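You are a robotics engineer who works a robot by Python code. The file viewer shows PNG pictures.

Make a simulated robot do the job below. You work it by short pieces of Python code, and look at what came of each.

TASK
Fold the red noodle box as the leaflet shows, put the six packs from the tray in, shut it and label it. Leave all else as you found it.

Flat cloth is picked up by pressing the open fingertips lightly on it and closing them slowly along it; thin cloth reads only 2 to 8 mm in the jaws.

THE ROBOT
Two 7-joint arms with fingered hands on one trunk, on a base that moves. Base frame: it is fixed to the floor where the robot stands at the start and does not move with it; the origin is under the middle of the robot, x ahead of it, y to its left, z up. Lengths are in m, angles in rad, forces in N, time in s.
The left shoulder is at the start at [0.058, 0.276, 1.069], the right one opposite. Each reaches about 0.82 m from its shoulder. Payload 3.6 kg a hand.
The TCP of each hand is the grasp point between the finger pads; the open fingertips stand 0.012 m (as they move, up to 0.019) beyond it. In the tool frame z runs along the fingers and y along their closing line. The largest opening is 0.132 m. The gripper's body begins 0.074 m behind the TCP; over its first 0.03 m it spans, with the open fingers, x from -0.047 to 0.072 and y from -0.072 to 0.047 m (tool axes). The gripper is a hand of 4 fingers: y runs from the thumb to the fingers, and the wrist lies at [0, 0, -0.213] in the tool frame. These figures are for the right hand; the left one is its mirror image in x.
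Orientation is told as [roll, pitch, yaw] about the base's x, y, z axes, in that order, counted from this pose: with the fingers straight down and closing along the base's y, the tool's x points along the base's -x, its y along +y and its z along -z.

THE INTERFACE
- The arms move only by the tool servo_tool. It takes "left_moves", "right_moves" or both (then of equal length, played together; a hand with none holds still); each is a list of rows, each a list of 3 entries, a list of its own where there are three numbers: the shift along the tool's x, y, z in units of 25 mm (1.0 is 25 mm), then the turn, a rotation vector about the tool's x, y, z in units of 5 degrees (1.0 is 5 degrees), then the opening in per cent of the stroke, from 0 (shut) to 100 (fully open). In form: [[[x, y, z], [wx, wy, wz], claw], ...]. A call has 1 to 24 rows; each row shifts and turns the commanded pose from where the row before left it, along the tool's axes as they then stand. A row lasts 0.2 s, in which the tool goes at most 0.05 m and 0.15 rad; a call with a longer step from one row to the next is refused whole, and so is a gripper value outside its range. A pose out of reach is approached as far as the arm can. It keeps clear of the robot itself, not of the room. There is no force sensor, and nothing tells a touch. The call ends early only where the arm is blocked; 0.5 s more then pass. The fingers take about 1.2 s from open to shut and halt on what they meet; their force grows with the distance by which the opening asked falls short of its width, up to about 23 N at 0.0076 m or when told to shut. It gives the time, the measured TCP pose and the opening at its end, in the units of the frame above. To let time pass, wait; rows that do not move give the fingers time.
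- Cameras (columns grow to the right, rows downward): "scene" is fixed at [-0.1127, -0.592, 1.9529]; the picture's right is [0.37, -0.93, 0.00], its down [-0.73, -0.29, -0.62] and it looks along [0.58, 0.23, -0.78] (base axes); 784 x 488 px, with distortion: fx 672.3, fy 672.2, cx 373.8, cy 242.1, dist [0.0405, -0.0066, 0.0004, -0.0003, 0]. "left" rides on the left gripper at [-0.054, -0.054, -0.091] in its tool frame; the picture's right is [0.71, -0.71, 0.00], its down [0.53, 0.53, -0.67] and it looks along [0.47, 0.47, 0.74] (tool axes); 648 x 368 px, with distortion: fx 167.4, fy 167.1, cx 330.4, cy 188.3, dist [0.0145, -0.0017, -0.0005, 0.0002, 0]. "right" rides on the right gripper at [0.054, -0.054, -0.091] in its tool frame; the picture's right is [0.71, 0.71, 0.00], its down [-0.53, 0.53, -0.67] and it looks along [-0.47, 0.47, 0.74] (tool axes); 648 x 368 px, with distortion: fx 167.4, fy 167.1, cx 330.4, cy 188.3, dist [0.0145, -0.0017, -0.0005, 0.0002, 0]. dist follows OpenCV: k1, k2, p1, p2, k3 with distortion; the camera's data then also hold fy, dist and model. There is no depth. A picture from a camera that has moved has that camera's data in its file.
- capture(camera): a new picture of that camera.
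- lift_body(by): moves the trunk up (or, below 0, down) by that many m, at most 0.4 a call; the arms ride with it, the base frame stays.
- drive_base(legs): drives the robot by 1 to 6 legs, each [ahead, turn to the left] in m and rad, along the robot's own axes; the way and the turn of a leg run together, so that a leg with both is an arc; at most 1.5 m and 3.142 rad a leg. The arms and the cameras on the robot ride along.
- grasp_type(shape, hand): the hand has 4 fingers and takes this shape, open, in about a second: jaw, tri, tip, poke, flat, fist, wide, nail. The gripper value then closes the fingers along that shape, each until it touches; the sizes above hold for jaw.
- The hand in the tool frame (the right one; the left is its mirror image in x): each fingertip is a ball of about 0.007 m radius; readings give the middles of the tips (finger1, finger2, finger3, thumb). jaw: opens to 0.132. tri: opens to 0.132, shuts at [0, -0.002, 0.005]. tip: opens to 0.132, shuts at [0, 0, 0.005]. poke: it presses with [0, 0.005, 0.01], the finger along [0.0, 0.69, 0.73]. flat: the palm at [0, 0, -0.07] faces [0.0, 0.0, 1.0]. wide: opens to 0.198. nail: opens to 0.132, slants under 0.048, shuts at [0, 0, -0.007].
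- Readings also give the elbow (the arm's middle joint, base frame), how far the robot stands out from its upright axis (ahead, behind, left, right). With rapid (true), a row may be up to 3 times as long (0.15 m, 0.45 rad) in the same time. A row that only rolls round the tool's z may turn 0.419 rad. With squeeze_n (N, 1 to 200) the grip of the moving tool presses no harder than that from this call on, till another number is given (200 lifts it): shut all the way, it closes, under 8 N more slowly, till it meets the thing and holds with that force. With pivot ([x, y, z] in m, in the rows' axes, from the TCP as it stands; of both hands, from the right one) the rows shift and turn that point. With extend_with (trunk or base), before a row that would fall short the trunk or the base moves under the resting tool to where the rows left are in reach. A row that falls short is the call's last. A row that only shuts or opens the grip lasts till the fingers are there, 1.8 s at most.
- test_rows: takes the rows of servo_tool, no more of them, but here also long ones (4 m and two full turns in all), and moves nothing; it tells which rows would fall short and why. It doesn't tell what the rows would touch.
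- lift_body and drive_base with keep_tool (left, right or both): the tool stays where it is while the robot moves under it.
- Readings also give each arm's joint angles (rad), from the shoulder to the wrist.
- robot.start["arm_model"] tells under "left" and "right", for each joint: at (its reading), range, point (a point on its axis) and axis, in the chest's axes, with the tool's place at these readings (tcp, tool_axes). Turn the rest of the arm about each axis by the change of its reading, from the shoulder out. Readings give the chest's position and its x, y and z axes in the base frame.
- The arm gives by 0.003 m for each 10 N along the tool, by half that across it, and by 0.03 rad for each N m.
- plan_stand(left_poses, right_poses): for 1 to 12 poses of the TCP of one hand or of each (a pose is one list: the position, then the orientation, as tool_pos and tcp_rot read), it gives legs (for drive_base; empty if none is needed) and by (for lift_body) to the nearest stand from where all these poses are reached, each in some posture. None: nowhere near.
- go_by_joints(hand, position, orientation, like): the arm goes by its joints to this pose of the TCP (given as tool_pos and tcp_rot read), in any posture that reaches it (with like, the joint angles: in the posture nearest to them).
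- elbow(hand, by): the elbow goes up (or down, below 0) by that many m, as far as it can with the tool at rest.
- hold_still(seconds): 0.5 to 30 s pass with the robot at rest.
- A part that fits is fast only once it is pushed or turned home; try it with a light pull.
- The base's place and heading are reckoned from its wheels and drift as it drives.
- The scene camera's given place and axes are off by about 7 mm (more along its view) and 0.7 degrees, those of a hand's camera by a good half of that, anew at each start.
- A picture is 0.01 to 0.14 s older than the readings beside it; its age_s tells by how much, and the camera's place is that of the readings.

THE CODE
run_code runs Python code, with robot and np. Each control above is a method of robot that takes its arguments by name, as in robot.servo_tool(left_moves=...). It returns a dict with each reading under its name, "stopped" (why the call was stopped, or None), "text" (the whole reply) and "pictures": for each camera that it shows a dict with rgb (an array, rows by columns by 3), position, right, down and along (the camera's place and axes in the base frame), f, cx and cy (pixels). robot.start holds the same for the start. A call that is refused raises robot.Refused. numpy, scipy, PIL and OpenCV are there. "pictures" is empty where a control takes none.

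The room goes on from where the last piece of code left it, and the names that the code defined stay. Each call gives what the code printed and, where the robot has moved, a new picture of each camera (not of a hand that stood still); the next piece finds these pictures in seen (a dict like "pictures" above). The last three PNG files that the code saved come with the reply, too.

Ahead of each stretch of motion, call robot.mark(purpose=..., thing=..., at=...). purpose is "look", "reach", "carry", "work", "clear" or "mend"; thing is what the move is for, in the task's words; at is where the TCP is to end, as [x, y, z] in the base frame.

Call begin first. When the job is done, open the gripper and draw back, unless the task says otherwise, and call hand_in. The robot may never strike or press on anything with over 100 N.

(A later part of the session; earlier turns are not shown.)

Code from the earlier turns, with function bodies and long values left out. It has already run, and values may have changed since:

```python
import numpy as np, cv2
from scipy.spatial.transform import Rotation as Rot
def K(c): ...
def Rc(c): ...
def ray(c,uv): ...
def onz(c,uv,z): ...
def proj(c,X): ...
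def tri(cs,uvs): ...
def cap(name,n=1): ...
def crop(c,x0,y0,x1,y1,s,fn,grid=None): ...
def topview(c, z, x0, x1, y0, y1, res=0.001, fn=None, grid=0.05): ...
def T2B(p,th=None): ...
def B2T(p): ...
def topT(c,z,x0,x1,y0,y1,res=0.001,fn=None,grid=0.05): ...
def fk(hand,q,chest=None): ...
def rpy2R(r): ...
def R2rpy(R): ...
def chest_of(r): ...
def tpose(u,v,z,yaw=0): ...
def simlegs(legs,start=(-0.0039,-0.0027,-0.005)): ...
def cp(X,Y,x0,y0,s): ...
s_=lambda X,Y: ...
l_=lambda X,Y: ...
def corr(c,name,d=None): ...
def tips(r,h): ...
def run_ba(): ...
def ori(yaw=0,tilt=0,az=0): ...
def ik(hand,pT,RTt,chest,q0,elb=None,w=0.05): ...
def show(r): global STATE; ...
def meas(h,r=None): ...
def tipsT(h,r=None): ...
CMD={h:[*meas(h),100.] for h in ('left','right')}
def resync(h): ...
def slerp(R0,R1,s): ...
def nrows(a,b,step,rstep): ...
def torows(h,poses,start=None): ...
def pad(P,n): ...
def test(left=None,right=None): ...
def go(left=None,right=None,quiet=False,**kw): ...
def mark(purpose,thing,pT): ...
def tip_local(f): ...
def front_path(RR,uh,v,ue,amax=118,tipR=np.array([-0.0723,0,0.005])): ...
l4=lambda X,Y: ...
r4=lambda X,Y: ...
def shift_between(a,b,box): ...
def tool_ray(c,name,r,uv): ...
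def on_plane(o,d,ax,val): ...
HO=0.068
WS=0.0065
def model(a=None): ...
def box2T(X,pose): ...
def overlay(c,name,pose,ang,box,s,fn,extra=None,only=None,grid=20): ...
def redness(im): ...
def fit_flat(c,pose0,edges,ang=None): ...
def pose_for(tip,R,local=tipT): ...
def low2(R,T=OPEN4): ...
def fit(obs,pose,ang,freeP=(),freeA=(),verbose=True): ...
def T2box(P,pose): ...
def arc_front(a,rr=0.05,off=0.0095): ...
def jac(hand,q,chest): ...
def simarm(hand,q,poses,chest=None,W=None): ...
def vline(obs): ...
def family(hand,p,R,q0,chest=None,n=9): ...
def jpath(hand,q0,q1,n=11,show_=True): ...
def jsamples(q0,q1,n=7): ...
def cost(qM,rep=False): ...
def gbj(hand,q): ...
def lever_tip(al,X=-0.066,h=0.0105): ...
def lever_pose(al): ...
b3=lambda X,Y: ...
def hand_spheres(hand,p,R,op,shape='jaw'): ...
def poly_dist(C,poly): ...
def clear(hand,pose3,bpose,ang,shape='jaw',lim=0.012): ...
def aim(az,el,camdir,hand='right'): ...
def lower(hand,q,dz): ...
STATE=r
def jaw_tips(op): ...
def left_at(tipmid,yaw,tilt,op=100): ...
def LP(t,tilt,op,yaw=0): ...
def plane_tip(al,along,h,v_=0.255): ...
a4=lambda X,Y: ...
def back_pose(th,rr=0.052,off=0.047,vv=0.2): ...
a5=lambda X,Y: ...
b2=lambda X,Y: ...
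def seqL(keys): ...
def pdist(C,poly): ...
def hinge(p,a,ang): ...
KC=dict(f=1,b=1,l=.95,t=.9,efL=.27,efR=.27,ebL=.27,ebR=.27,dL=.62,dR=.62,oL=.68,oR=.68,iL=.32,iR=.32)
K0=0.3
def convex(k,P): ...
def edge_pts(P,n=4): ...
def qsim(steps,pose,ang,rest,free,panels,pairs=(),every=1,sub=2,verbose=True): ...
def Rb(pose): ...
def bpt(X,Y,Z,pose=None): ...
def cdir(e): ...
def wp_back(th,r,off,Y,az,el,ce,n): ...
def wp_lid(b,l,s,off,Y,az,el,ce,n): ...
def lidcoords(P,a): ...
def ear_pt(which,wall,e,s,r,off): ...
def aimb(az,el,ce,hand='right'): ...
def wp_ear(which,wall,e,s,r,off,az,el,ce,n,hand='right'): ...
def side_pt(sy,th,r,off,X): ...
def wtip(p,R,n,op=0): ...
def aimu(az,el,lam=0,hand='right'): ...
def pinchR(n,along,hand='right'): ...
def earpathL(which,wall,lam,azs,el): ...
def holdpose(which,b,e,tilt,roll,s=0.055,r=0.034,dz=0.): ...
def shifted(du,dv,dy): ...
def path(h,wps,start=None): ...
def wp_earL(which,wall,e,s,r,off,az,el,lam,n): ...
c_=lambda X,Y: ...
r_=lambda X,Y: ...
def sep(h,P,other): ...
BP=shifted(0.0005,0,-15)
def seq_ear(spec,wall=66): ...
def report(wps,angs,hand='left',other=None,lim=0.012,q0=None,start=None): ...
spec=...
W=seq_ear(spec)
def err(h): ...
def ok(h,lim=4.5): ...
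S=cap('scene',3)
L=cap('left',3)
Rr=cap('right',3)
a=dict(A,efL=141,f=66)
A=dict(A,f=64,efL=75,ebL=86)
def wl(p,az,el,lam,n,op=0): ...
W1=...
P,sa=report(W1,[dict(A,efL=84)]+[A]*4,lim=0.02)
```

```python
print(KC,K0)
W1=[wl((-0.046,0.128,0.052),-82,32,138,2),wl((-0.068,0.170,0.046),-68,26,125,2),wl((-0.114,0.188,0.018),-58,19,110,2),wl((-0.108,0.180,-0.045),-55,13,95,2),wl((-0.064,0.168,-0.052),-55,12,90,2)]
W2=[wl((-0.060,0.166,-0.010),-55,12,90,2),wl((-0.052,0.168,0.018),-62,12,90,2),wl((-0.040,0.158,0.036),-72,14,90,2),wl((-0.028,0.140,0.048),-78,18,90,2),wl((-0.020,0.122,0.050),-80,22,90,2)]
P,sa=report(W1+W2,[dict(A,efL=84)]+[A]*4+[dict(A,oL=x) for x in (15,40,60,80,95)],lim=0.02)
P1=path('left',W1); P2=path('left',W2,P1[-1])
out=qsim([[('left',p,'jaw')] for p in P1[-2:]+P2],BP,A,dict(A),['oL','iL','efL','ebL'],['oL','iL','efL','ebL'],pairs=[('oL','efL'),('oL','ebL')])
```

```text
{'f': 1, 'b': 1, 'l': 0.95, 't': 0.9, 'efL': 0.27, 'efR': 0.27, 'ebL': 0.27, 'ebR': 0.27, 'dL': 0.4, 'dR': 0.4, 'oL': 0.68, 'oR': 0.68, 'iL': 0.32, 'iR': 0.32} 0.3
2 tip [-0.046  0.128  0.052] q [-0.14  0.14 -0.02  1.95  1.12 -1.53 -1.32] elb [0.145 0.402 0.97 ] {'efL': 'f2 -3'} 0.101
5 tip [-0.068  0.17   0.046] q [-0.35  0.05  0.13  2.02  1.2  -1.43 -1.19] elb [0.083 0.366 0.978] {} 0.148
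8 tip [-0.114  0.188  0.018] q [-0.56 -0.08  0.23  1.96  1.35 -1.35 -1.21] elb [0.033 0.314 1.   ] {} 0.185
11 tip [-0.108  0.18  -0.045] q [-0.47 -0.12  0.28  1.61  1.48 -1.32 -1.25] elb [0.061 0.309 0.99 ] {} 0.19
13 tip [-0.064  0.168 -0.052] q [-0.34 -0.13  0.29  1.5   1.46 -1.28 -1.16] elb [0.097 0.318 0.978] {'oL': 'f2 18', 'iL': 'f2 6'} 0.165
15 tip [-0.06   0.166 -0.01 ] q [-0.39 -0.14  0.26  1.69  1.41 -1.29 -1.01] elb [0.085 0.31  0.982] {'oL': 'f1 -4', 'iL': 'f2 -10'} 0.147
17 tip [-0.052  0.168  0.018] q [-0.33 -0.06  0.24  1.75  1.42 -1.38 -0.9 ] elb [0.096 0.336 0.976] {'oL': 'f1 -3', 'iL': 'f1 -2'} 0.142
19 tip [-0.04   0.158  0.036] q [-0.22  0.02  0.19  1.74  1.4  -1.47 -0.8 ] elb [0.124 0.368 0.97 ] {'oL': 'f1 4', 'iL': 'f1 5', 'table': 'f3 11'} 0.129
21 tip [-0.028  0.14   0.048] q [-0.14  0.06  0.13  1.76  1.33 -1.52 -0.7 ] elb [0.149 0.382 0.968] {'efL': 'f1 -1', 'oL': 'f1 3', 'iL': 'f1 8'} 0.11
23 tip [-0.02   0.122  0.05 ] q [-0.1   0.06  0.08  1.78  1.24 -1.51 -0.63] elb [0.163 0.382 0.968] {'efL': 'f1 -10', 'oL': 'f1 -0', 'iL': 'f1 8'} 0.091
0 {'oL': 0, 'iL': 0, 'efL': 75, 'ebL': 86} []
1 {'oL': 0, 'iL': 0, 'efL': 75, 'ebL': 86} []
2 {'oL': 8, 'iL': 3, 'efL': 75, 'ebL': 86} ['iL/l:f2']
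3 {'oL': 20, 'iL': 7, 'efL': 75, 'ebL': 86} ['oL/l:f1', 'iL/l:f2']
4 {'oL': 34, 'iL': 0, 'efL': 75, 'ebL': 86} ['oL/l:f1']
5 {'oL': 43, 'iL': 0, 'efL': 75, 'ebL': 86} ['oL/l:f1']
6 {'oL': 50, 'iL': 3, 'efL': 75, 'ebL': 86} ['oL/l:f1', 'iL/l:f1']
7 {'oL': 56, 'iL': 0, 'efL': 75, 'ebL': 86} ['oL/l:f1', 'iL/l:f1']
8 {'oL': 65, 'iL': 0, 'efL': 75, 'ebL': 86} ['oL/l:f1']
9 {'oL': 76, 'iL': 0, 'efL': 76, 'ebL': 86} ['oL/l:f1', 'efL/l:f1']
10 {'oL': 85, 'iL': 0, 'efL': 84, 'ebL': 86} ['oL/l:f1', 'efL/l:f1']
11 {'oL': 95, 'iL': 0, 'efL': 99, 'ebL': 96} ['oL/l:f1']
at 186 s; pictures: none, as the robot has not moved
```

```python
mark('reach','left side wall of the box',W1[-1][0])
go(path('left',W1),None,quiet=True)
if ok('left'):
    mark('work','left side wall of the box',W2[1][0])
    go(path('left',W2[:2]),None,quiet=True); ok('left')
print('right',err('right')[0].round(1))
S=cap('scene',3); L=cap('left',3)
a=dict(A,oL=40)
overlay(S,'scene',BP,a,(130,130,480,420),3,'s.png')
overlay(L,'left',BP,a,(0,0,648,368),2,'l.png')
show(STATE)
```

```text
left err [-1.1 -0.2 -1.2] [-0.  -0.  -0.1]
left err [-0.5 -0.4  0.9] [ 0.3  0.1 -0. ]
right [0.7 2.2 8.9]
left p [0.4706 0.3084 0.8622] z [ 0.61 -0.76 -0.21] y [0.65 0.32 0.69] open 0.0 elb [0.094 0.332 0.978] q [-0.34 -0.08  0.25  1.77  1.4  -1.39 -0.89]
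right p [0.5776 0.1471 0.8562] z [ 0.01  0.08 -1.  ] y [-0.89  0.46  0.03] open 0.0 elb [ 0.527 -0.154  1.107] q [ 0.96  0.23 -1.25  1.43  0.96 -1.41 -1.17]
chest [0.194 0.081 1.278] t 190.6
left joints allow a turn about the tool's z of [2.094, -2.094]
at 191 s; pictures: scene, left, s.png, l.png
```

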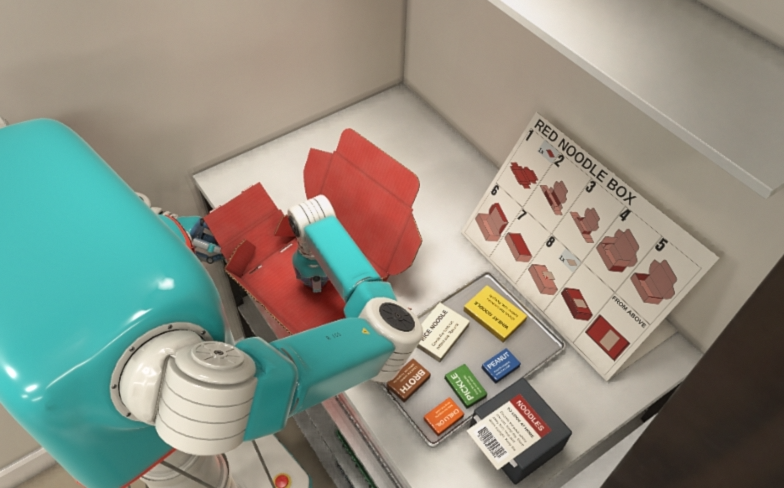

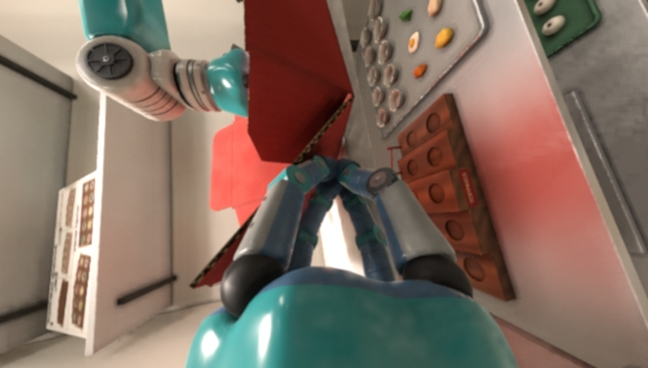

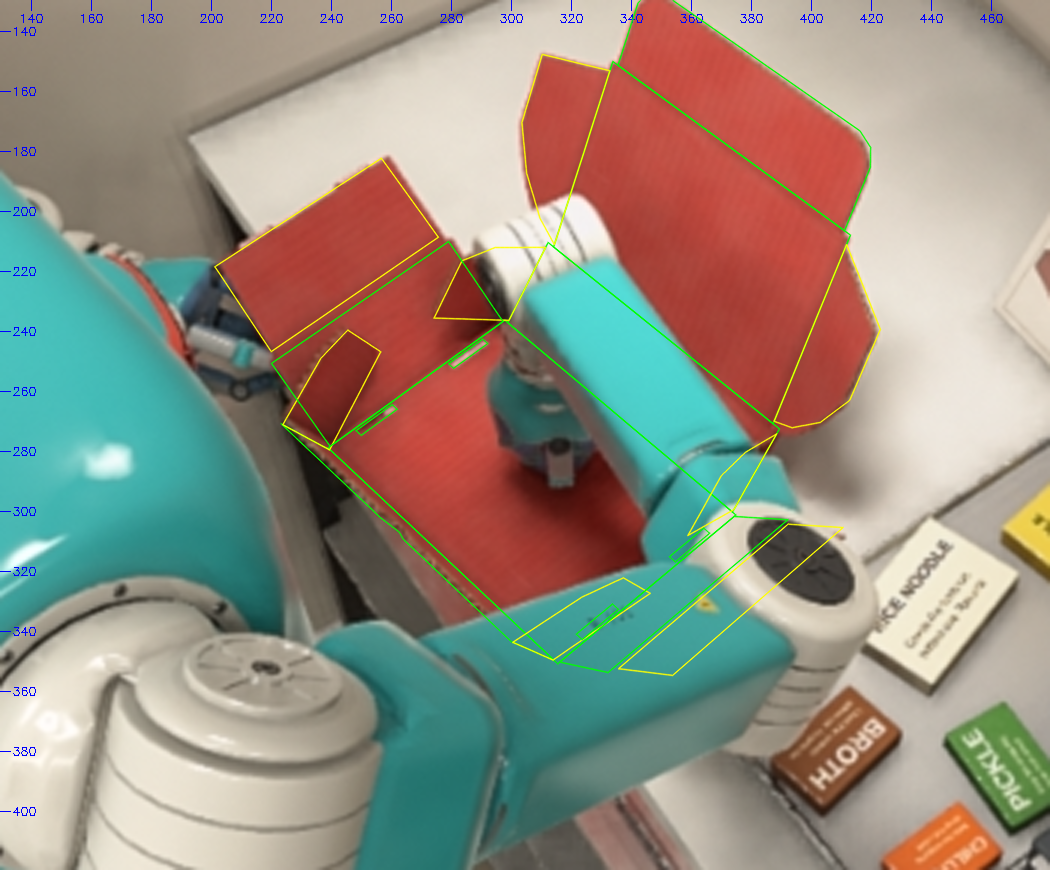

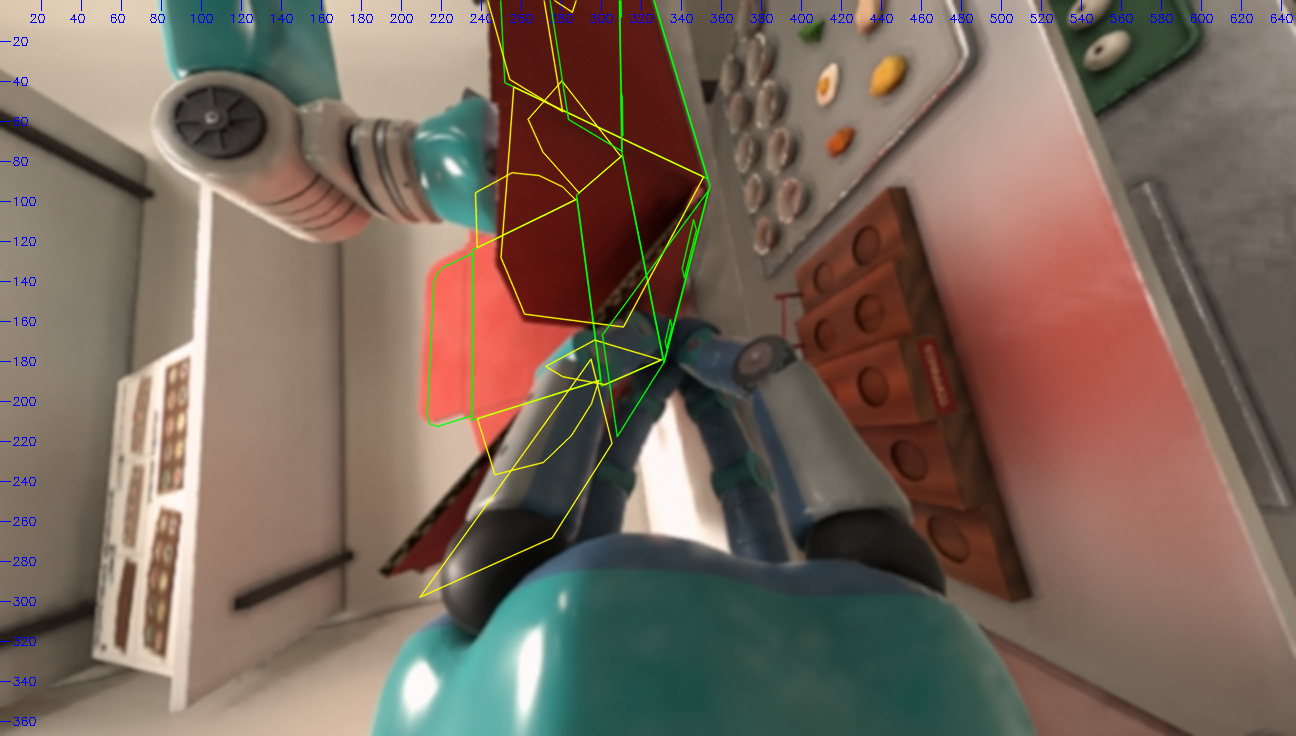

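```python
mark('work','left side wall of the box',W2[-1][0])
go(path('left',W2[2:4]),None,quiet=True)
if ok('left',3.5):
    go(path('left',W2[4:]),None,quiet=True); ok('left')
print('right',err('right')[0].round(1))
S=cap('scene',3); L=cap('left',3); Rr=cap('right',3)
a=dict(A,oL=93,efL=95,ebL=95)
overlay(S,'scene',BP,a,(130,130,480,420),3,'s.png')
overlay(L,'left',BP,a,(0,0,648,368),2,'l.png')
overlay(Rr,'right',BP,a,(0,0,648,368),2,'r.png')
show(STATE)
```

```text
left err [-0.5 -1.8  1. ] [ 0.1  0.1 -0.1]
left err [-0.7  0.2 -1.3] [0.  0.1 0. ]
right [0.7 2.1 8.8]
left p [0.5117 0.2701 0.8929] z [ 0.32 -0.87 -0.38] y [ 0.76 -0.    0.65] open 0.0 elb [0.161 0.38  0.966] q [-0.1   0.05  0.08  1.8   1.24 -1.52 -0.62]
right p [0.5776 0.1471 0.8561] z [ 0.01  0.08 -1.  ] y [-0.88  0.47  0.03] open 0.0 elb [ 0.527 -0.154  1.107] q [ 0.96  0.23 -1.25  1.43  0.96 -1.41 -1.17]
chest [0.193 0.081 1.279] t 193.0
left joints allow a turn about the tool's z of [2.443, -2.094]
at 194 s; pictures: scene, left, s.png, l.png, r.png
```

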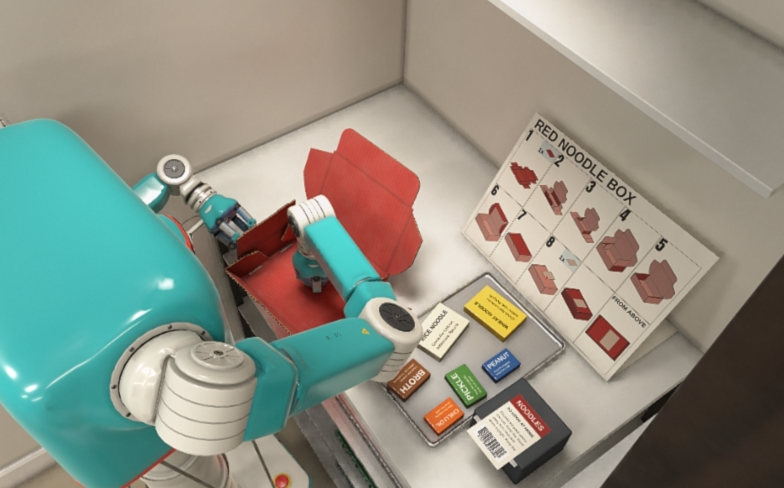

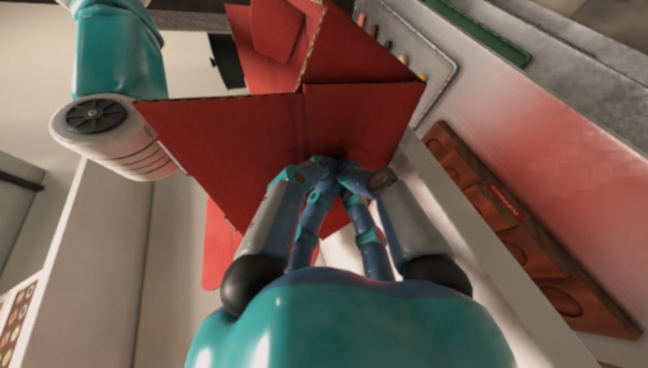

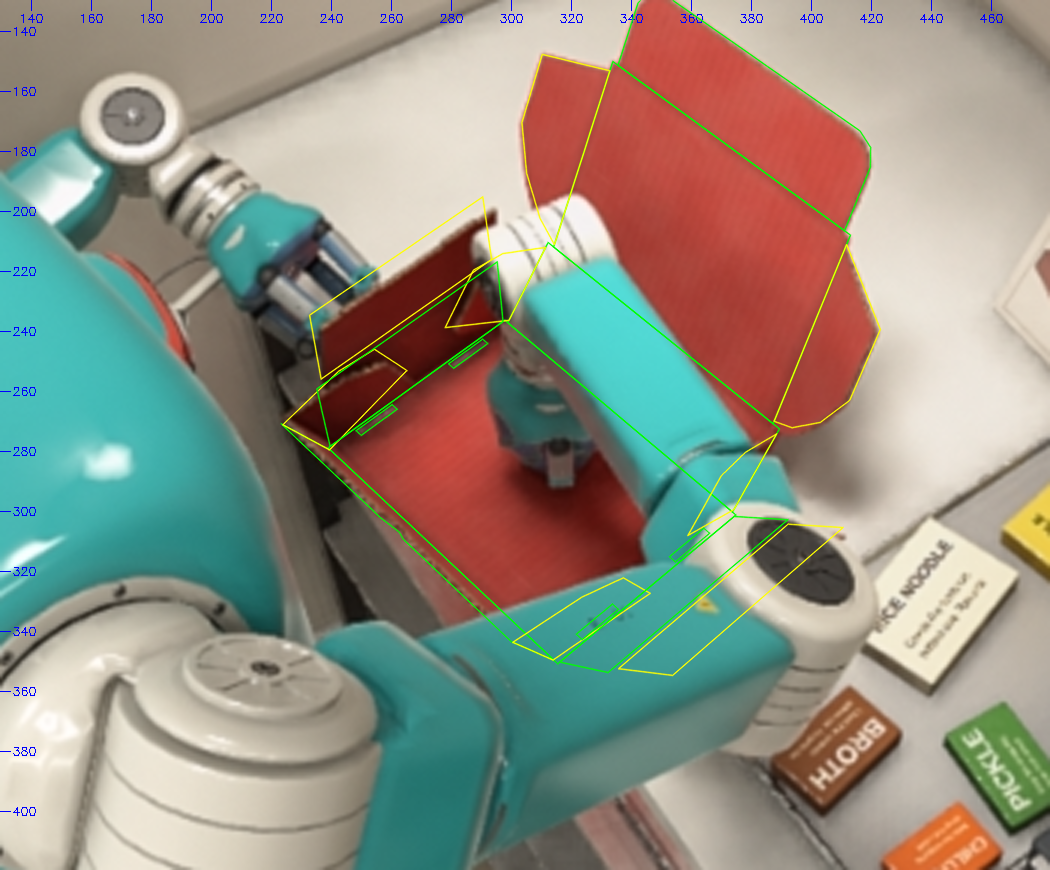

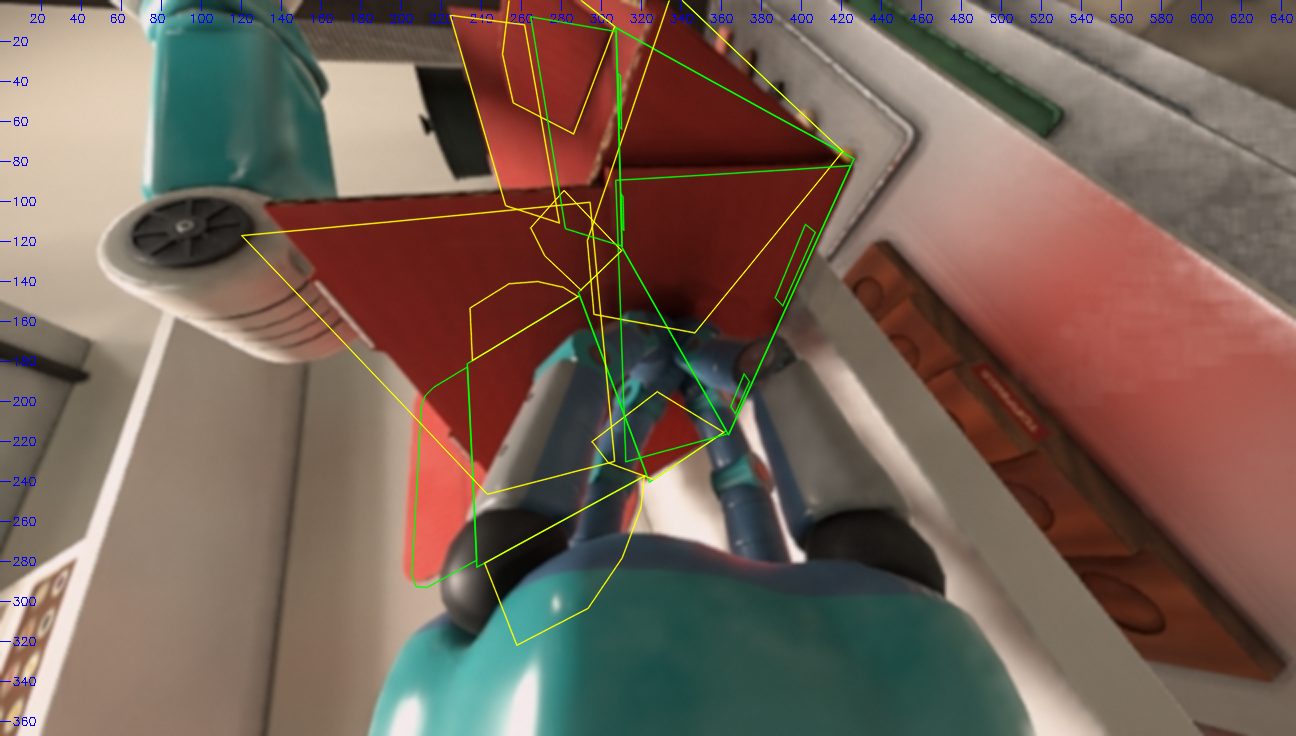

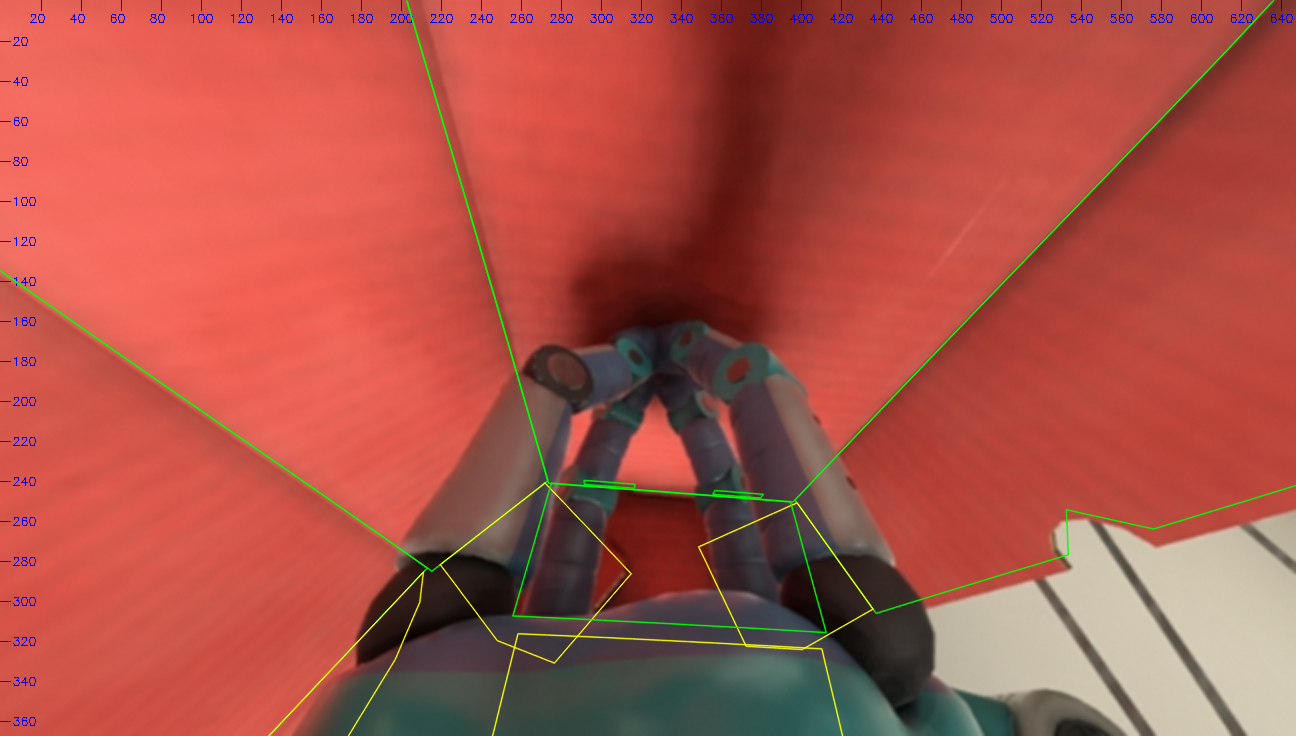

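```python
S34,L34,R34=S,L,Rr
def rollR(sy,el,tau):
    e,t=np.radians(el),np.radians(tau)
    a=np.array([np.sin(t),-sy*np.cos(t)*np.cos(e),-np.cos(t)*np.sin(e)]); xp=np.array([np.cos(t),sy*np.sin(t)*np.cos(e),np.sin(t)*np.sin(e)]); o=np.array([0,sy*np.sin(e),-np.cos(e)])
    return a,xp,o
def inner_pt(sy,th,phi,s,off=0.008):
    d=lambda a:np.array([0,sy*np.cos(np.radians(a)),np.sin(np.radians(a))])
    return np.array([0,sy*0.116,0])+HO*d(th)+WS*d(th+phi/2)+s*d(th+phi)+off*d(th+phi-90)
def rollwp(sy,th,phi,s,el,tau,Xfront,n,D=None,yo=0.0085,cam=-1):
    """back-inner tip on the inner wall; front pair at X=Xfront; back-outer tip at yo outside an upright outer wall (unless D is given)"""
    h='left' if sy>0 else 'right'; a,xp,o=rollR(sy,el,tau); t=inner_pt(sy,th,phi,s)
    if D is None: D=(0.116+yo-abs(t[1]))/abs(o[1])
    t[0]=Xfront+D*xp[0]; c=t-xp*D/2+o*D/2
    R=pinchR(cam*xp,a,h); op=(D/2**.5-0.007)/0.066*100
    return (bpt(*c)-R[:,2]*0.005,R,float(op),n)
def tipsB(h,P):
    p,R,op=P[:3]; r=0.007+0.066*op/100; sx=-1 if h=='left' else 1
    return T2box(p+np.array([[sx*r,0,0.005],[0,r,0.005],[-sx*r,0,0.005],[0,-r,0.005]])@R.T,BP)
RW=[rollwp(1,55,5,0.040,22,35,-0.100,5,D=0.062),
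    rollwp(1,75,15,0.042,26,35,-0.108,2,D=0.064),
    rollwp(1,88,40,0.045,35,35,-0.114,2,D=0.066),
    rollwp(1,90,62,0.046,44,37,-0.115,2),
    rollwp(1,90,76,0.046,50,40,-0.110,2),
    rollwp(1,90,84,0.046,55,40,-0.092,2),
    rollwp(1,90,100,0.046,63,35,-0.090,2),
    rollwp(1,90,120,0.046,75,25,-0.090,2),
    rollwp(1,90,140,0.046,86,15,-0.090,2),
    rollwp(1,90,160,0.046,90,8,-0.090,2)]
for w in RW: print(round(w[2]),tipsB('left',w).round(3).tolist())
P0=path('left',RW[:1]); P1=path('left',RW[1:],P0[-1])
a0=dict(A,oL=50,efL=73,ebL=88,b=88,ebR=115)
rest=dict(a0,oL=43,f=66,iL=0,ebL=84)
out=qsim([[('left',p,'jaw')] for p in P0[-1:]+P1],BP,a0,rest,['oL','iL','efL','ebL','f'],['oL','iL','efL','ebL','f'],pairs=[('oL','efL'),('oL','ebL'),('iL','efL'),('iL','ebL')])
sa=simarm('left',STATE['left_joint angles'],P0+P1)
for q,e in sa[::3]: print(q.round(2),e.round(3))
```

```text
56 [[-0.1, 0.152, 0.079], [-0.049, 0.185, 0.092], [-0.049, 0.209, 0.034], [-0.1, 0.176, 0.021]]
58 [[-0.108, 0.109, 0.098], [-0.056, 0.142, 0.114], [-0.056, 0.171, 0.057], [-0.108, 0.138, 0.041]]
60 [[-0.114, 0.064, 0.093], [-0.06, 0.095, 0.115], [-0.06, 0.133, 0.06], [-0.114, 0.102, 0.039]]
65 [[-0.115, 0.045, 0.073], [-0.059, 0.076, 0.102], [-0.059, 0.124, 0.052], [-0.115, 0.094, 0.022]]
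67 [[-0.11, 0.04, 0.057], [-0.055, 0.069, 0.092], [-0.055, 0.124, 0.046], [-0.11, 0.095, 0.01]]
65 [[-0.092, 0.041, 0.048], [-0.038, 0.067, 0.086], [-0.038, 0.124, 0.045], [-0.092, 0.099, 0.008]]
62 [[-0.09, 0.047, 0.038], [-0.035, 0.064, 0.072], [-0.035, 0.124, 0.041], [-0.09, 0.107, 0.007]]
54 [[-0.09, 0.06, 0.031], [-0.036, 0.067, 0.055], [-0.036, 0.124, 0.04], [-0.09, 0.118, 0.015]]
43 [[-0.09, 0.073, 0.027], [-0.041, 0.074, 0.04], [-0.041, 0.124, 0.037], [-0.09, 0.124, 0.024]]
30 [[-0.09, 0.086, 0.023], [-0.052, 0.086, 0.029], [-0.052, 0.124, 0.029], [-0.09, 0.124, 0.023]]
0 {'oL': 43, 'iL': 0, 'efL': 73, 'ebL': 84, 'f': 66} []
1 {'oL': 43, 'iL': 0, 'efL': 73, 'ebL': 84, 'f': 66} []
2 {'oL': 52, 'iL': 2, 'efL': 73, 'ebL': 84, 'f': 66} ['iL/l:f3']
3 {'oL': 66, 'iL': 0, 'efL': 73, 'ebL': 84, 'f': 66} ['oL/l:f3']
4 {'oL': 82, 'iL': 0, 'efL': 79, 'ebL': 84, 'f': 66} ['oL/l:f3']
5 {'oL': 85, 'iL': -1, 'efL': 83, 'ebL': 84, 'f': 65} ['oL/l:f3']
6 {'oL': 89, 'iL': -1, 'efL': 89, 'ebL': 84, 'f': 66} ['oL/l:f3']
7 {'oL': 89, 'iL': -1, 'efL': 88, 'ebL': 84, 'f': 66} ['oL/l:f3']
8 {'oL': 89, 'iL': 0, 'efL': 89, 'ebL': 84, 'f': 68} ['oL/l:f3', 'f/l:f1']
9 {'oL': 89, 'iL': 0, 'efL': 88, 'ebL': 84, 'f': 75} ['oL/l:f3', 'f/l:f1']
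10 {'oL': 89, 'iL': 0, 'efL': 86, 'ebL': 84, 'f': 84} ['oL/l:f3', 'efL/l:f3', 'f/l:f1']
11 {'oL': 89, 'iL': 0, 'efL': 86, 'ebL': 84, 'f': 84} ['oL/l:f3', 'efL/l:f3', 'f/l:f1']
12 {'oL': 89, 'iL': 0, 'efL': 86, 'ebL': 84, 'f': 85} ['oL/l:f3', 'efL/l:f3', 'f/l:f1']
13 {'oL': 90, 'iL': 13, 'efL': 86, 'ebL': 84, 'f': 84} ['oL/l:f3', 'iL/l:body', 'efL/l:f3', 'f/l:f1']
14 {'oL': 89, 'iL': 23, 'efL': 86, 'ebL': 84, 'f': 83} ['oL/l:f3', 'iL/l:body(-5)', 'efL/l:f3', 'f/l:f1']
15 {'oL': 87, 'iL': 35, 'efL': 86, 'ebL': 84, 'f': 83} ['oL/l:f3', 'iL/l:body(-10)', 'efL/l:f3', 'f/l:f1']
16 {'oL': 87, 'iL': 42, 'efL': 86, 'ebL': 84, 'f': 82} ['oL/l:f3', 'iL/l:f2(-10)', 'efL/l:f3', 'f/l:f1']
17 {'oL': 87, 'iL': 45, 'efL': 85, 'ebL': 84, 'f': 82} ['oL/l:f3(-2)', 'iL/l:f2(-10)', 'efL/l:f3', 'f/l:f1']
18 {'oL': 86, 'iL': 58, 'efL': 84, 'ebL': 84, 'f': 81} ['oL/l:f3', 'iL/l:f2(-6)', 'efL/l:f3', 'f/l:f1']
[-0.18  0.03  0.1   1.87  1.23 -1.47 -0.66] [0.136 0.371 0.968]
[-0.44 -0.06  0.17  2.04  1.25 -1.32 -0.83] [0.065 0.328 0.985]
[-0.59 -0.17  0.05  2.21  1.08 -1.24 -0.84] [0.037 0.281 1.005]
[-0.69 -0.28 -0.2   2.3   0.64 -1.15 -0.85] [0.031 0.234 1.026]
[-0.77 -0.34 -0.33  2.26  0.38 -0.99 -0.91] [0.027 0.209 1.042]
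[-0.69 -0.42 -0.34  2.24  0.14 -1.08 -0.9 ] [0.056 0.196 1.037]
[-0.55 -0.53 -0.37  2.21 -0.29 -1.38 -0.89] [0.102 0.179 1.034]
[-0.37 -0.61 -0.34  2.09 -0.62 -1.63 -0.89] [0.149 0.169 1.034]
at 194 s; pictures: none, as the robot has not moved
```

```python
RW=[rollwp(1,60,3,0.036,20,35,-0.103,5,D=0.062),
    rollwp(1,76,15,0.042,26,35,-0.108,2,D=0.064),
    rollwp(1,88,40,0.045,35,35,-0.114,2,D=0.066),
    rollwp(1,90,62,0.046,44,37,-0.116,2),
    rollwp(1,90,78,0.046,53,39,-0.116,2),
    rollwp(1,90,84,0.046,57,37,-0.091,2),
    rollwp(1,90,100,0.046,65,30,-0.091,2),
    rollwp(1,90,120,0.046,76,22,-0.091,2),
    rollwp(1,90,140,0.046,86,14,-0.091,2),
    rollwp(1,90,160,0.046,90,8,-0.091,2)]
P0=path('left',RW[:1]); P1=path('left',RW[1:],P0[-1])
a0=dict(A,oL=98,efL=100,ebL=98,b=88,ebR=115)
rest=dict(a0,oL=43,f=66,iL=0,ebL=84,efL=73)
out=qsim([[('left',p,'jaw')] for p in [tuple(CMD['left'])]+P0+P1],BP,a0,rest,['oL','iL','efL','ebL','f'],['oL','iL','efL','ebL','f'],pairs=[('oL','efL'),('oL','ebL'),('iL','efL'),('iL','ebL')])
test(P0+P1)
for p in (P0+P1)[::2]: print({k:v for k,v in clear('left',p,BP,a0,lim=0.02).items() if k not in('oL','iL','efL','ebL','f')},end='')
```

```text
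0 {'oL': 96, 'iL': 0, 'efL': 97, 'ebL': 86, 'f': 71} []
1 {'oL': 95, 'iL': 0, 'efL': 99, 'ebL': 77, 'f': 64} []
2 {'oL': 95, 'iL': 0, 'efL': 99, 'ebL': 77, 'f': 64} []
3 {'oL': 95, 'iL': 0, 'efL': 99, 'ebL': 77, 'f': 64} []
4 {'oL': 95, 'iL': 0, 'efL': 99, 'ebL': 77, 'f': 64} []
5 {'oL': 95, 'iL': 0, 'efL': 99, 'ebL': 77, 'f': 64} []
6 {'oL': 95, 'iL': 0, 'efL': 99, 'ebL': 77, 'f': 64} []
7 {'oL': 95, 'iL': 0, 'efL': 99, 'ebL': 77, 'f': 64} []
8 {'oL': 95, 'iL': 0, 'efL': 99, 'ebL': 77, 'f': 64} []
9 {'oL': 96, 'iL': 23, 'efL': 100, 'ebL': 82, 'f': 64} ['iL/l:f2']
10 {'oL': 96, 'iL': 36, 'efL': 101, 'ebL': 84, 'f': 63} ['iL/l:f2']
11 {'oL': 96, 'iL': 51, 'efL': 102, 'ebL': 85, 'f': 64} ['iL/l:f2']
12 {'oL': 96, 'iL': 60, 'efL': 102, 'ebL': 84, 'f': 65} ['iL/l:f2']
13 {'oL': 96, 'iL': 69, 'efL': 102, 'ebL': 84, 'f': 65} ['iL/l:f2']
14 {'oL': 96, 'iL': 73, 'efL': 104, 'ebL': 82, 'f': 73} ['iL/l:f2', 'f/l:f1']
15 {'oL': 94, 'iL': 79, 'efL': 107, 'ebL': 71, 'f': 85} ['iL/l:f2', 'f/l:f1']
16 {'oL': 94, 'iL': 88, 'efL': 107, 'ebL': 71, 'f': 84} ['iL/l:f2', 'f/l:f1']
17 {'oL': 94, 'iL': 97, 'efL': 107, 'ebL': 71, 'f': 84} ['iL/l:f2', 'f/l:f1']
18 {'oL': 94, 'iL': 108, 'efL': 106, 'ebL': 71, 'f': 83} ['iL/l:f2', 'f/l:f1']
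19 {'oL': 94, 'iL': 119, 'efL': 105, 'ebL': 71, 'f': 82} ['iL/l:f2', 'f/l:f1']
20 {'oL': 94, 'iL': 130, 'efL': 104, 'ebL': 71, 'f': 81} ['iL/l:f2', 'f/l:f1']
21 {'oL': 94, 'iL': 141, 'efL': 103, 'ebL': 71, 'f': 80} ['iL/l:f2', 'f/l:f1']
22 {'oL': 94, 'iL': 152, 'efL': 103, 'ebL': 70, 'f': 80} ['iL/l:f2', 'f/l:f1']
23 {'oL': 94, 'iL': 162, 'efL': 104, 'ebL': 72, 'f': 79} ['iL/l:f2', 'f/l:f1']
left 23 every row is in reach
left 
{}{}{}{}{}{}{}{'base': 'f4 10'}{'base': 'f4 10'}{'base': 'f4 15'}{}{'base': 'f1 18'}
at 194 s; pictures: scene
```

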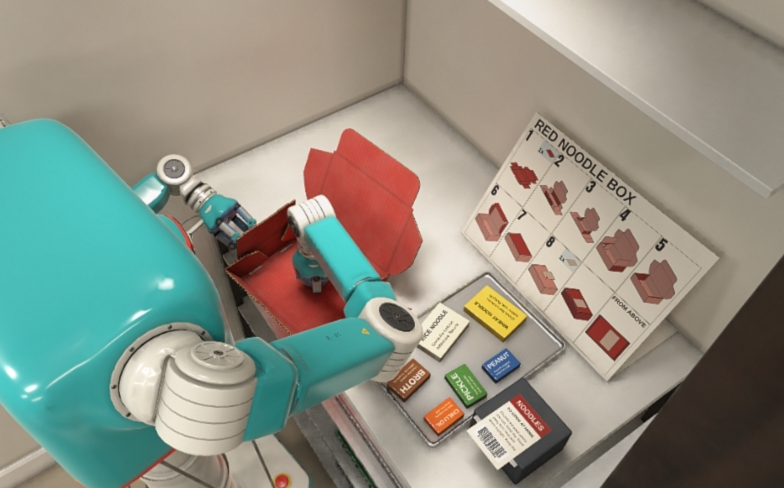

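```python
aR=dict(A,oL=60,efL=73)
for TI in (31,):
  for b,e in ((50,78),(58,88),(72,96),(83,102),(83,108),(90,100),(90,110),(90,124)):
    p,R=holdpose('ebR',b,e,TI,0)
    a=dict(aR,b=b,ebR=e)
    c=clear('right',(p,R,36 if b==50 else 2),BP,a,lim=0.02); c.pop('ebR',0)
    print(TI,b,e,T2box(p+R[:,2]*0.005,BP).round(3),'z',(Rb(BP).T@R[:,2]).round(2),c,[sep('right',(p,R,2),P1[i]) for i in (3,9,13,17)])
print(T2box(CMD['right'][0],BP),(Rb(BP).T@CMD['right'][1]).round(2),(Rb(BP).T@holdpose('ebR',50,78,31,0)[1]).round(2))
```

```text
31 50 78 [ 0.059 -0.124  0.061] z [-0.17  0.11 -0.98] {'dR': 'f4 10', 'oR': 'f1 11', 'iR': 'f1 12'} [0.205, 0.171, 0.171, 0.178]
31 58 88 [ 0.049 -0.115  0.058] z [-0.02  0.02 -1.  ] {} [0.185, 0.15, 0.15, 0.157]
31 72 96 [ 0.036 -0.107  0.049] z [ 0.22 -0.05 -0.97] {} [0.158, 0.131, 0.129, 0.111]
31 83 102 [ 0.029 -0.102  0.04 ] z [ 0.4  -0.11 -0.91] {'efR': 'f1 10'} [0.134, 0.111, 0.109, 0.079]
31 83 108 [ 0.03  -0.096  0.04 ] z [ 0.38 -0.16 -0.91] {'efR': 'f1 18'} [0.127, 0.102, 0.1, 0.064]
31 90 100 [ 0.024 -0.103  0.034] z [ 0.51 -0.09 -0.86] {'efR': 'f1 1', 'oR': 'f1 18'} [0.126, 0.109, 0.108, 0.081]
31 90 110 [ 0.026 -0.094  0.034] z [ 0.48 -0.18 -0.86] {'efR': 'f1 18'} [0.113, 0.094, 0.091, 0.054]
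31 90 124 [ 0.032 -0.082  0.034] z [ 0.43 -0.29 -0.86] {'b': 'f3 18', 'l': 'f3 12'} [0.094, 0.071, 0.065, 0.023]
[ 0.02  -0.008  0.005] [[-0.62 -0.79  0.01]
 [-0.78  0.62  0.07]
 [-0.06  0.03 -1.  ]] [[-0.58 -0.8  -0.17]
 [-0.82  0.57  0.11]
 [ 0.01  0.2  -0.98]]
at 194 s; pictures: none, as the robot has not moved
```

```python
pH,RH=holdpose('ebR',50,77,31,0)
pre=pH-RH[:,2]*0.048
WR=[(bpt(0.020,-0.022,0.045),slerp(CMD['right'][1],RH,0.3),5,2),(bpt(0.045,-0.070,0.105),slerp(CMD['right'][1],RH,0.7),22,2),(pre,RH,36,3)]
PR=path('right',WR)
for p in PR+path('right',[(pH,RH,36,3)],PR[-1]): print(T2box(p[0],BP).round(3),clear('right',p,BP,aR,lim=0.015))
test(None,PR)
```

```text
[ 0.02  -0.015  0.025] {'base': 'f4 11', 'table': 'f4 14'}
[ 0.02  -0.022  0.045] {}
[ 0.032 -0.046  0.075] {}
[ 0.045 -0.07   0.105] {}
[ 0.053 -0.091  0.107] {}
[ 0.06  -0.111  0.11 ] {'ebR': 'f4 14'}
[ 0.068 -0.132  0.112] {'dR': 'f4 12'}
[ 0.065 -0.13   0.097] {'dR': 'f4 9'}
[ 0.062 -0.128  0.081] {'ebR': 'f3 12', 'dR': 'f4 9'}
[ 0.06  -0.126  0.065] {'ebR': 'f2 12', 'dR': 'f4 10', 'oR': 'f1 10', 'iR': 'f1 11'}
right 7 every row is in reach
right
at 194 s; pictures: scene
```

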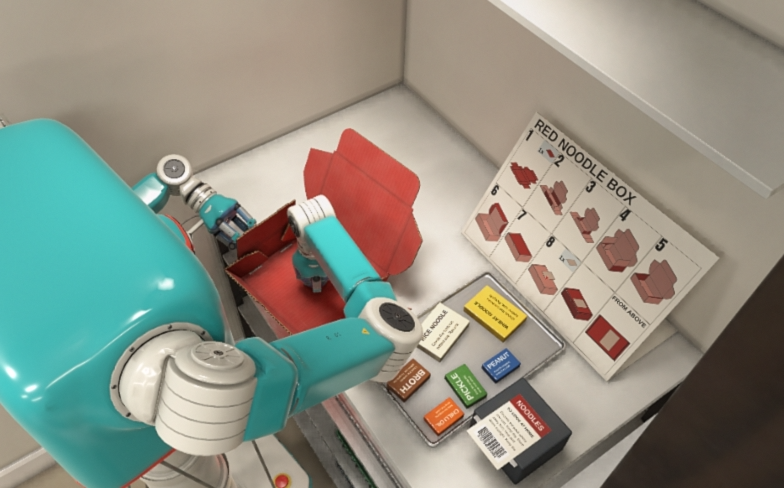

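```python
mark('reach','left inner wall of the box',RW[0][0])
go(P0,None,quiet=True); ok('left')
mark('reach','right back ear of the box',pre)
go(None,PR,quiet=True); ok('right')
S=cap('scene',3); L=cap('left',3); Rr=cap('right',3)
overlay(S,'scene',BP,aR,(130,130,480,420),3,'s.png')
overlay(L,'left',BP,aR,(0,0,648,368),2,'l.png')
overlay(Rr,'right',BP,aR,(0,0,648,368),2,'r.png')
show(STATE)
```

```text
left err [ 1.6 -2.3 -0.2] [ 0.1 -0.3 -0. ]
right err [ 1.2 -2.7  0.1] [-0.2 -0.3 -0.2]
left p [0.447  0.3039 0.9017] z [ 0.7  -0.65 -0.28] y [0.54 0.24 0.8 ] open 0.0733 elb [0.047 0.299 0.996] q [-0.53 -0.12  0.17  2.07  1.3  -1.27 -0.92]
right p [0.6474 0.0295 0.9548] z [-0.18  0.08 -0.98] y [-0.89  0.4   0.2 ] open 0.0476 elb [ 0.555 -0.246  1.162] q [ 1.02  0.57 -1.03  1.53  1.35 -1.6  -1.51]
chest [0.196 0.081 1.278] t 198.2
right joints allow a turn about the tool's z of [4.712, -1.396]
at 198 s; pictures: scene, right, left, s.png, l.png, r.png
```

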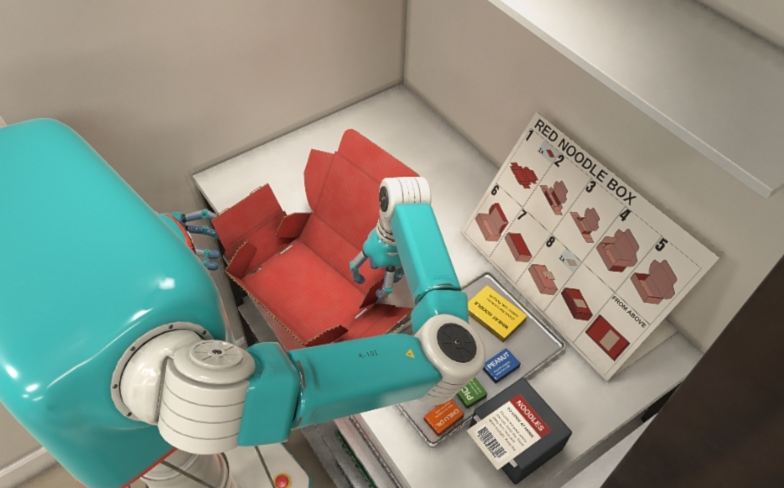

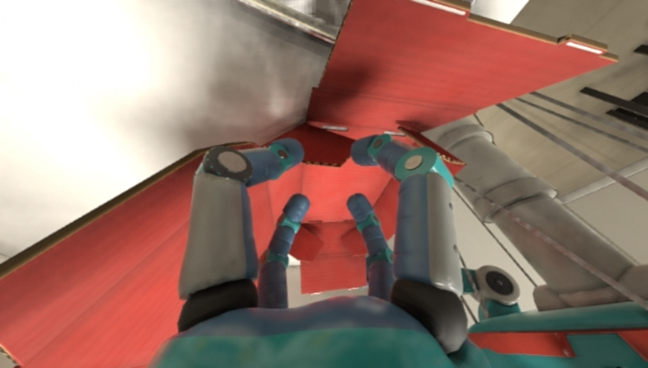

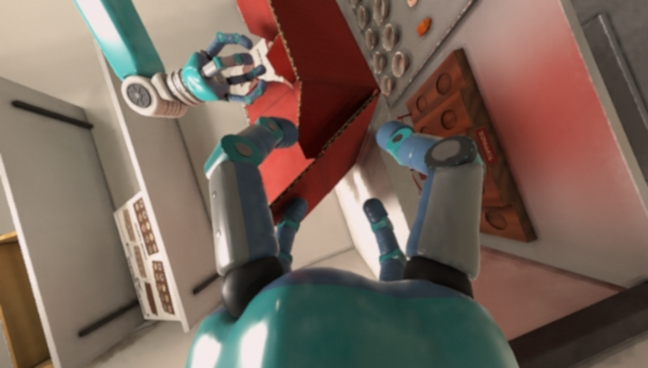

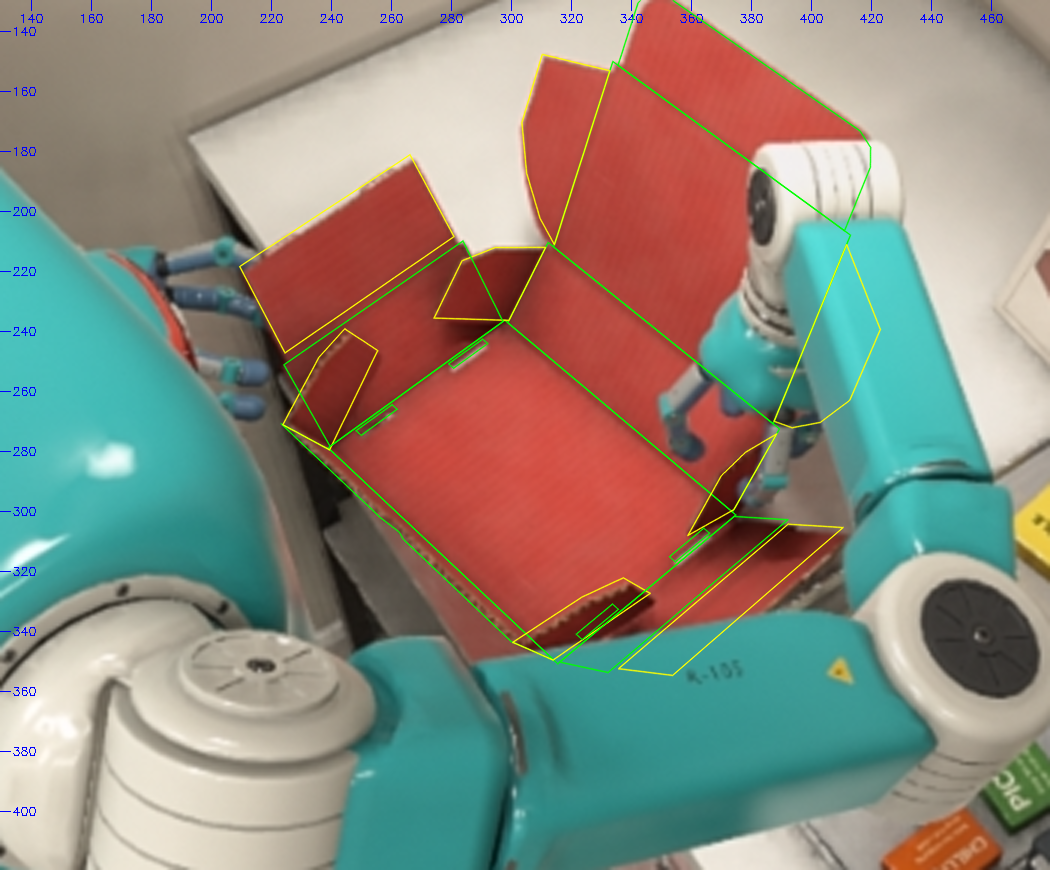

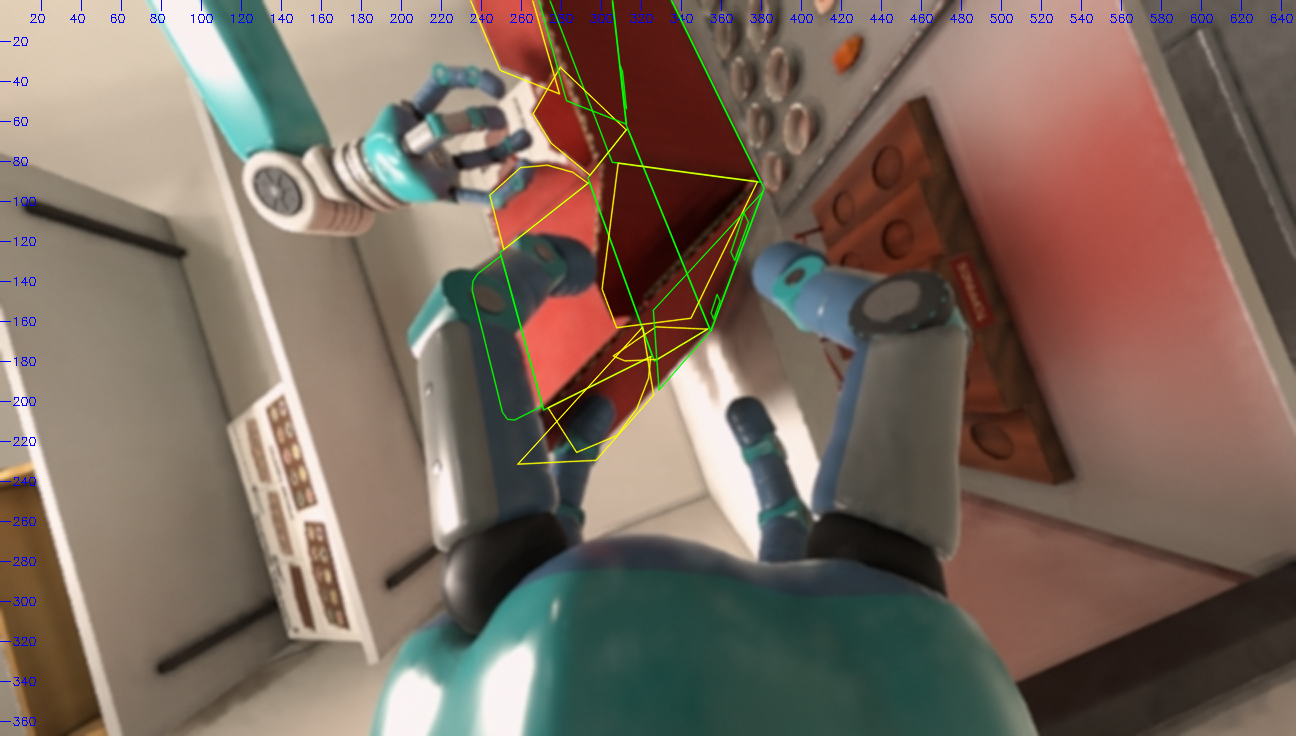

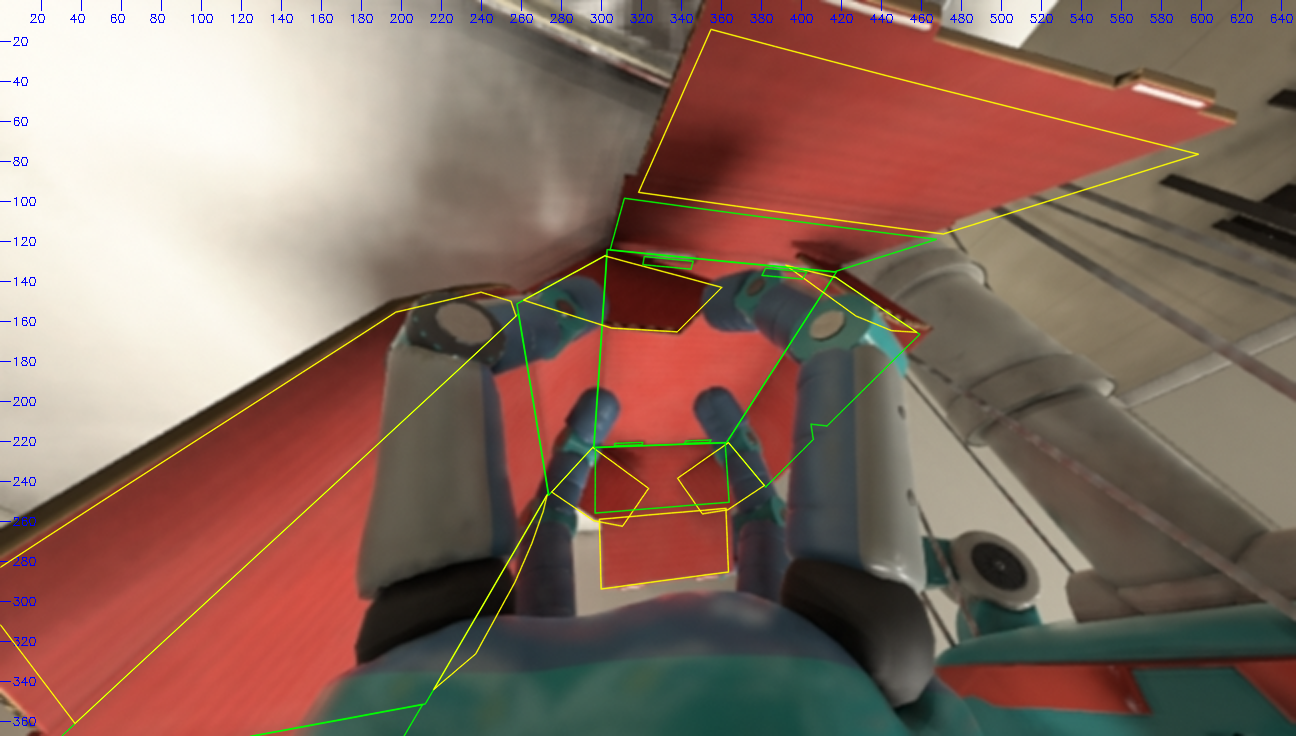

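```python
S35,L35,R35=S,L,Rr
A.update(oR=39,efL=73,ebL=86,ebR=77,efR=74)
mark('reach','right back ear of the box',pH)
go(None,path('right',[(pH+[0,0.001,0],RH,34,3)]),quiet=True)
if ok('right'):
    go(None,path('right',[(None,None,0,1)]),quiet=True,squeeze_n=200); print(STATE['right_opening'])
    arc=[holdpose('ebR',b,e,31,0,dz=dz)+(0,n) for b,e,dz,n in ((58,86,-0.002,2),(72,96,-0.003,2),(83,104,-0.003,2),(90,110,-0.004,2))]
    mark('work','back wall of the box',arc[-1][0])
    go(None,path('right',arc[:2]),quiet=True)
    if ok('right',6):
        go(None,path('right',arc[2:]),quiet=True); ok('right')
a=dict(A,oL=60,b=90,ebR=110)
S=cap('scene',3); L=cap('left',3); Rr=cap('right',3)
overlay(S,'scene',BP,a,(130,130,480,420),3,'s.png')
overlay(L,'left',BP,a,(0,0,648,368),2,'l.png')
overlay(Rr,'right',BP,a,(0,0,648,368),2,'r.png')
show(STATE)
```

```text
right err [ 0.3 -2.6 -1.1] [-0.2 -0.3 -0.2]
0.0046
right err [ 2.6 -1.4  1.1] [ 0.  -0.5 -0.3]
right err [ 1.4 -1.3  3.6] [ 0.2 -0.7 -0.6]
left p [0.4466 0.3038 0.9018] z [ 0.71 -0.65 -0.28] y [0.54 0.24 0.81] open 0.0734 elb [0.046 0.301 0.997] q [-0.53 -0.12  0.17  2.07  1.3  -1.27 -0.92]
right p [0.5977 0.0605 0.8802] z [ 0.52 -0.09 -0.85] y [-0.47  0.8  -0.37] open 0.0036 elb [ 0.515 -0.208  1.088] q [ 0.84  0.37 -1.37  1.83  0.35 -1.72 -0.47]
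chest [0.194 0.08  1.278] t 203.7
right joints allow a turn about the tool's z of [3.142, -3.316]
at 204 s; pictures: scene, right, s.png, l.png, r.png
```

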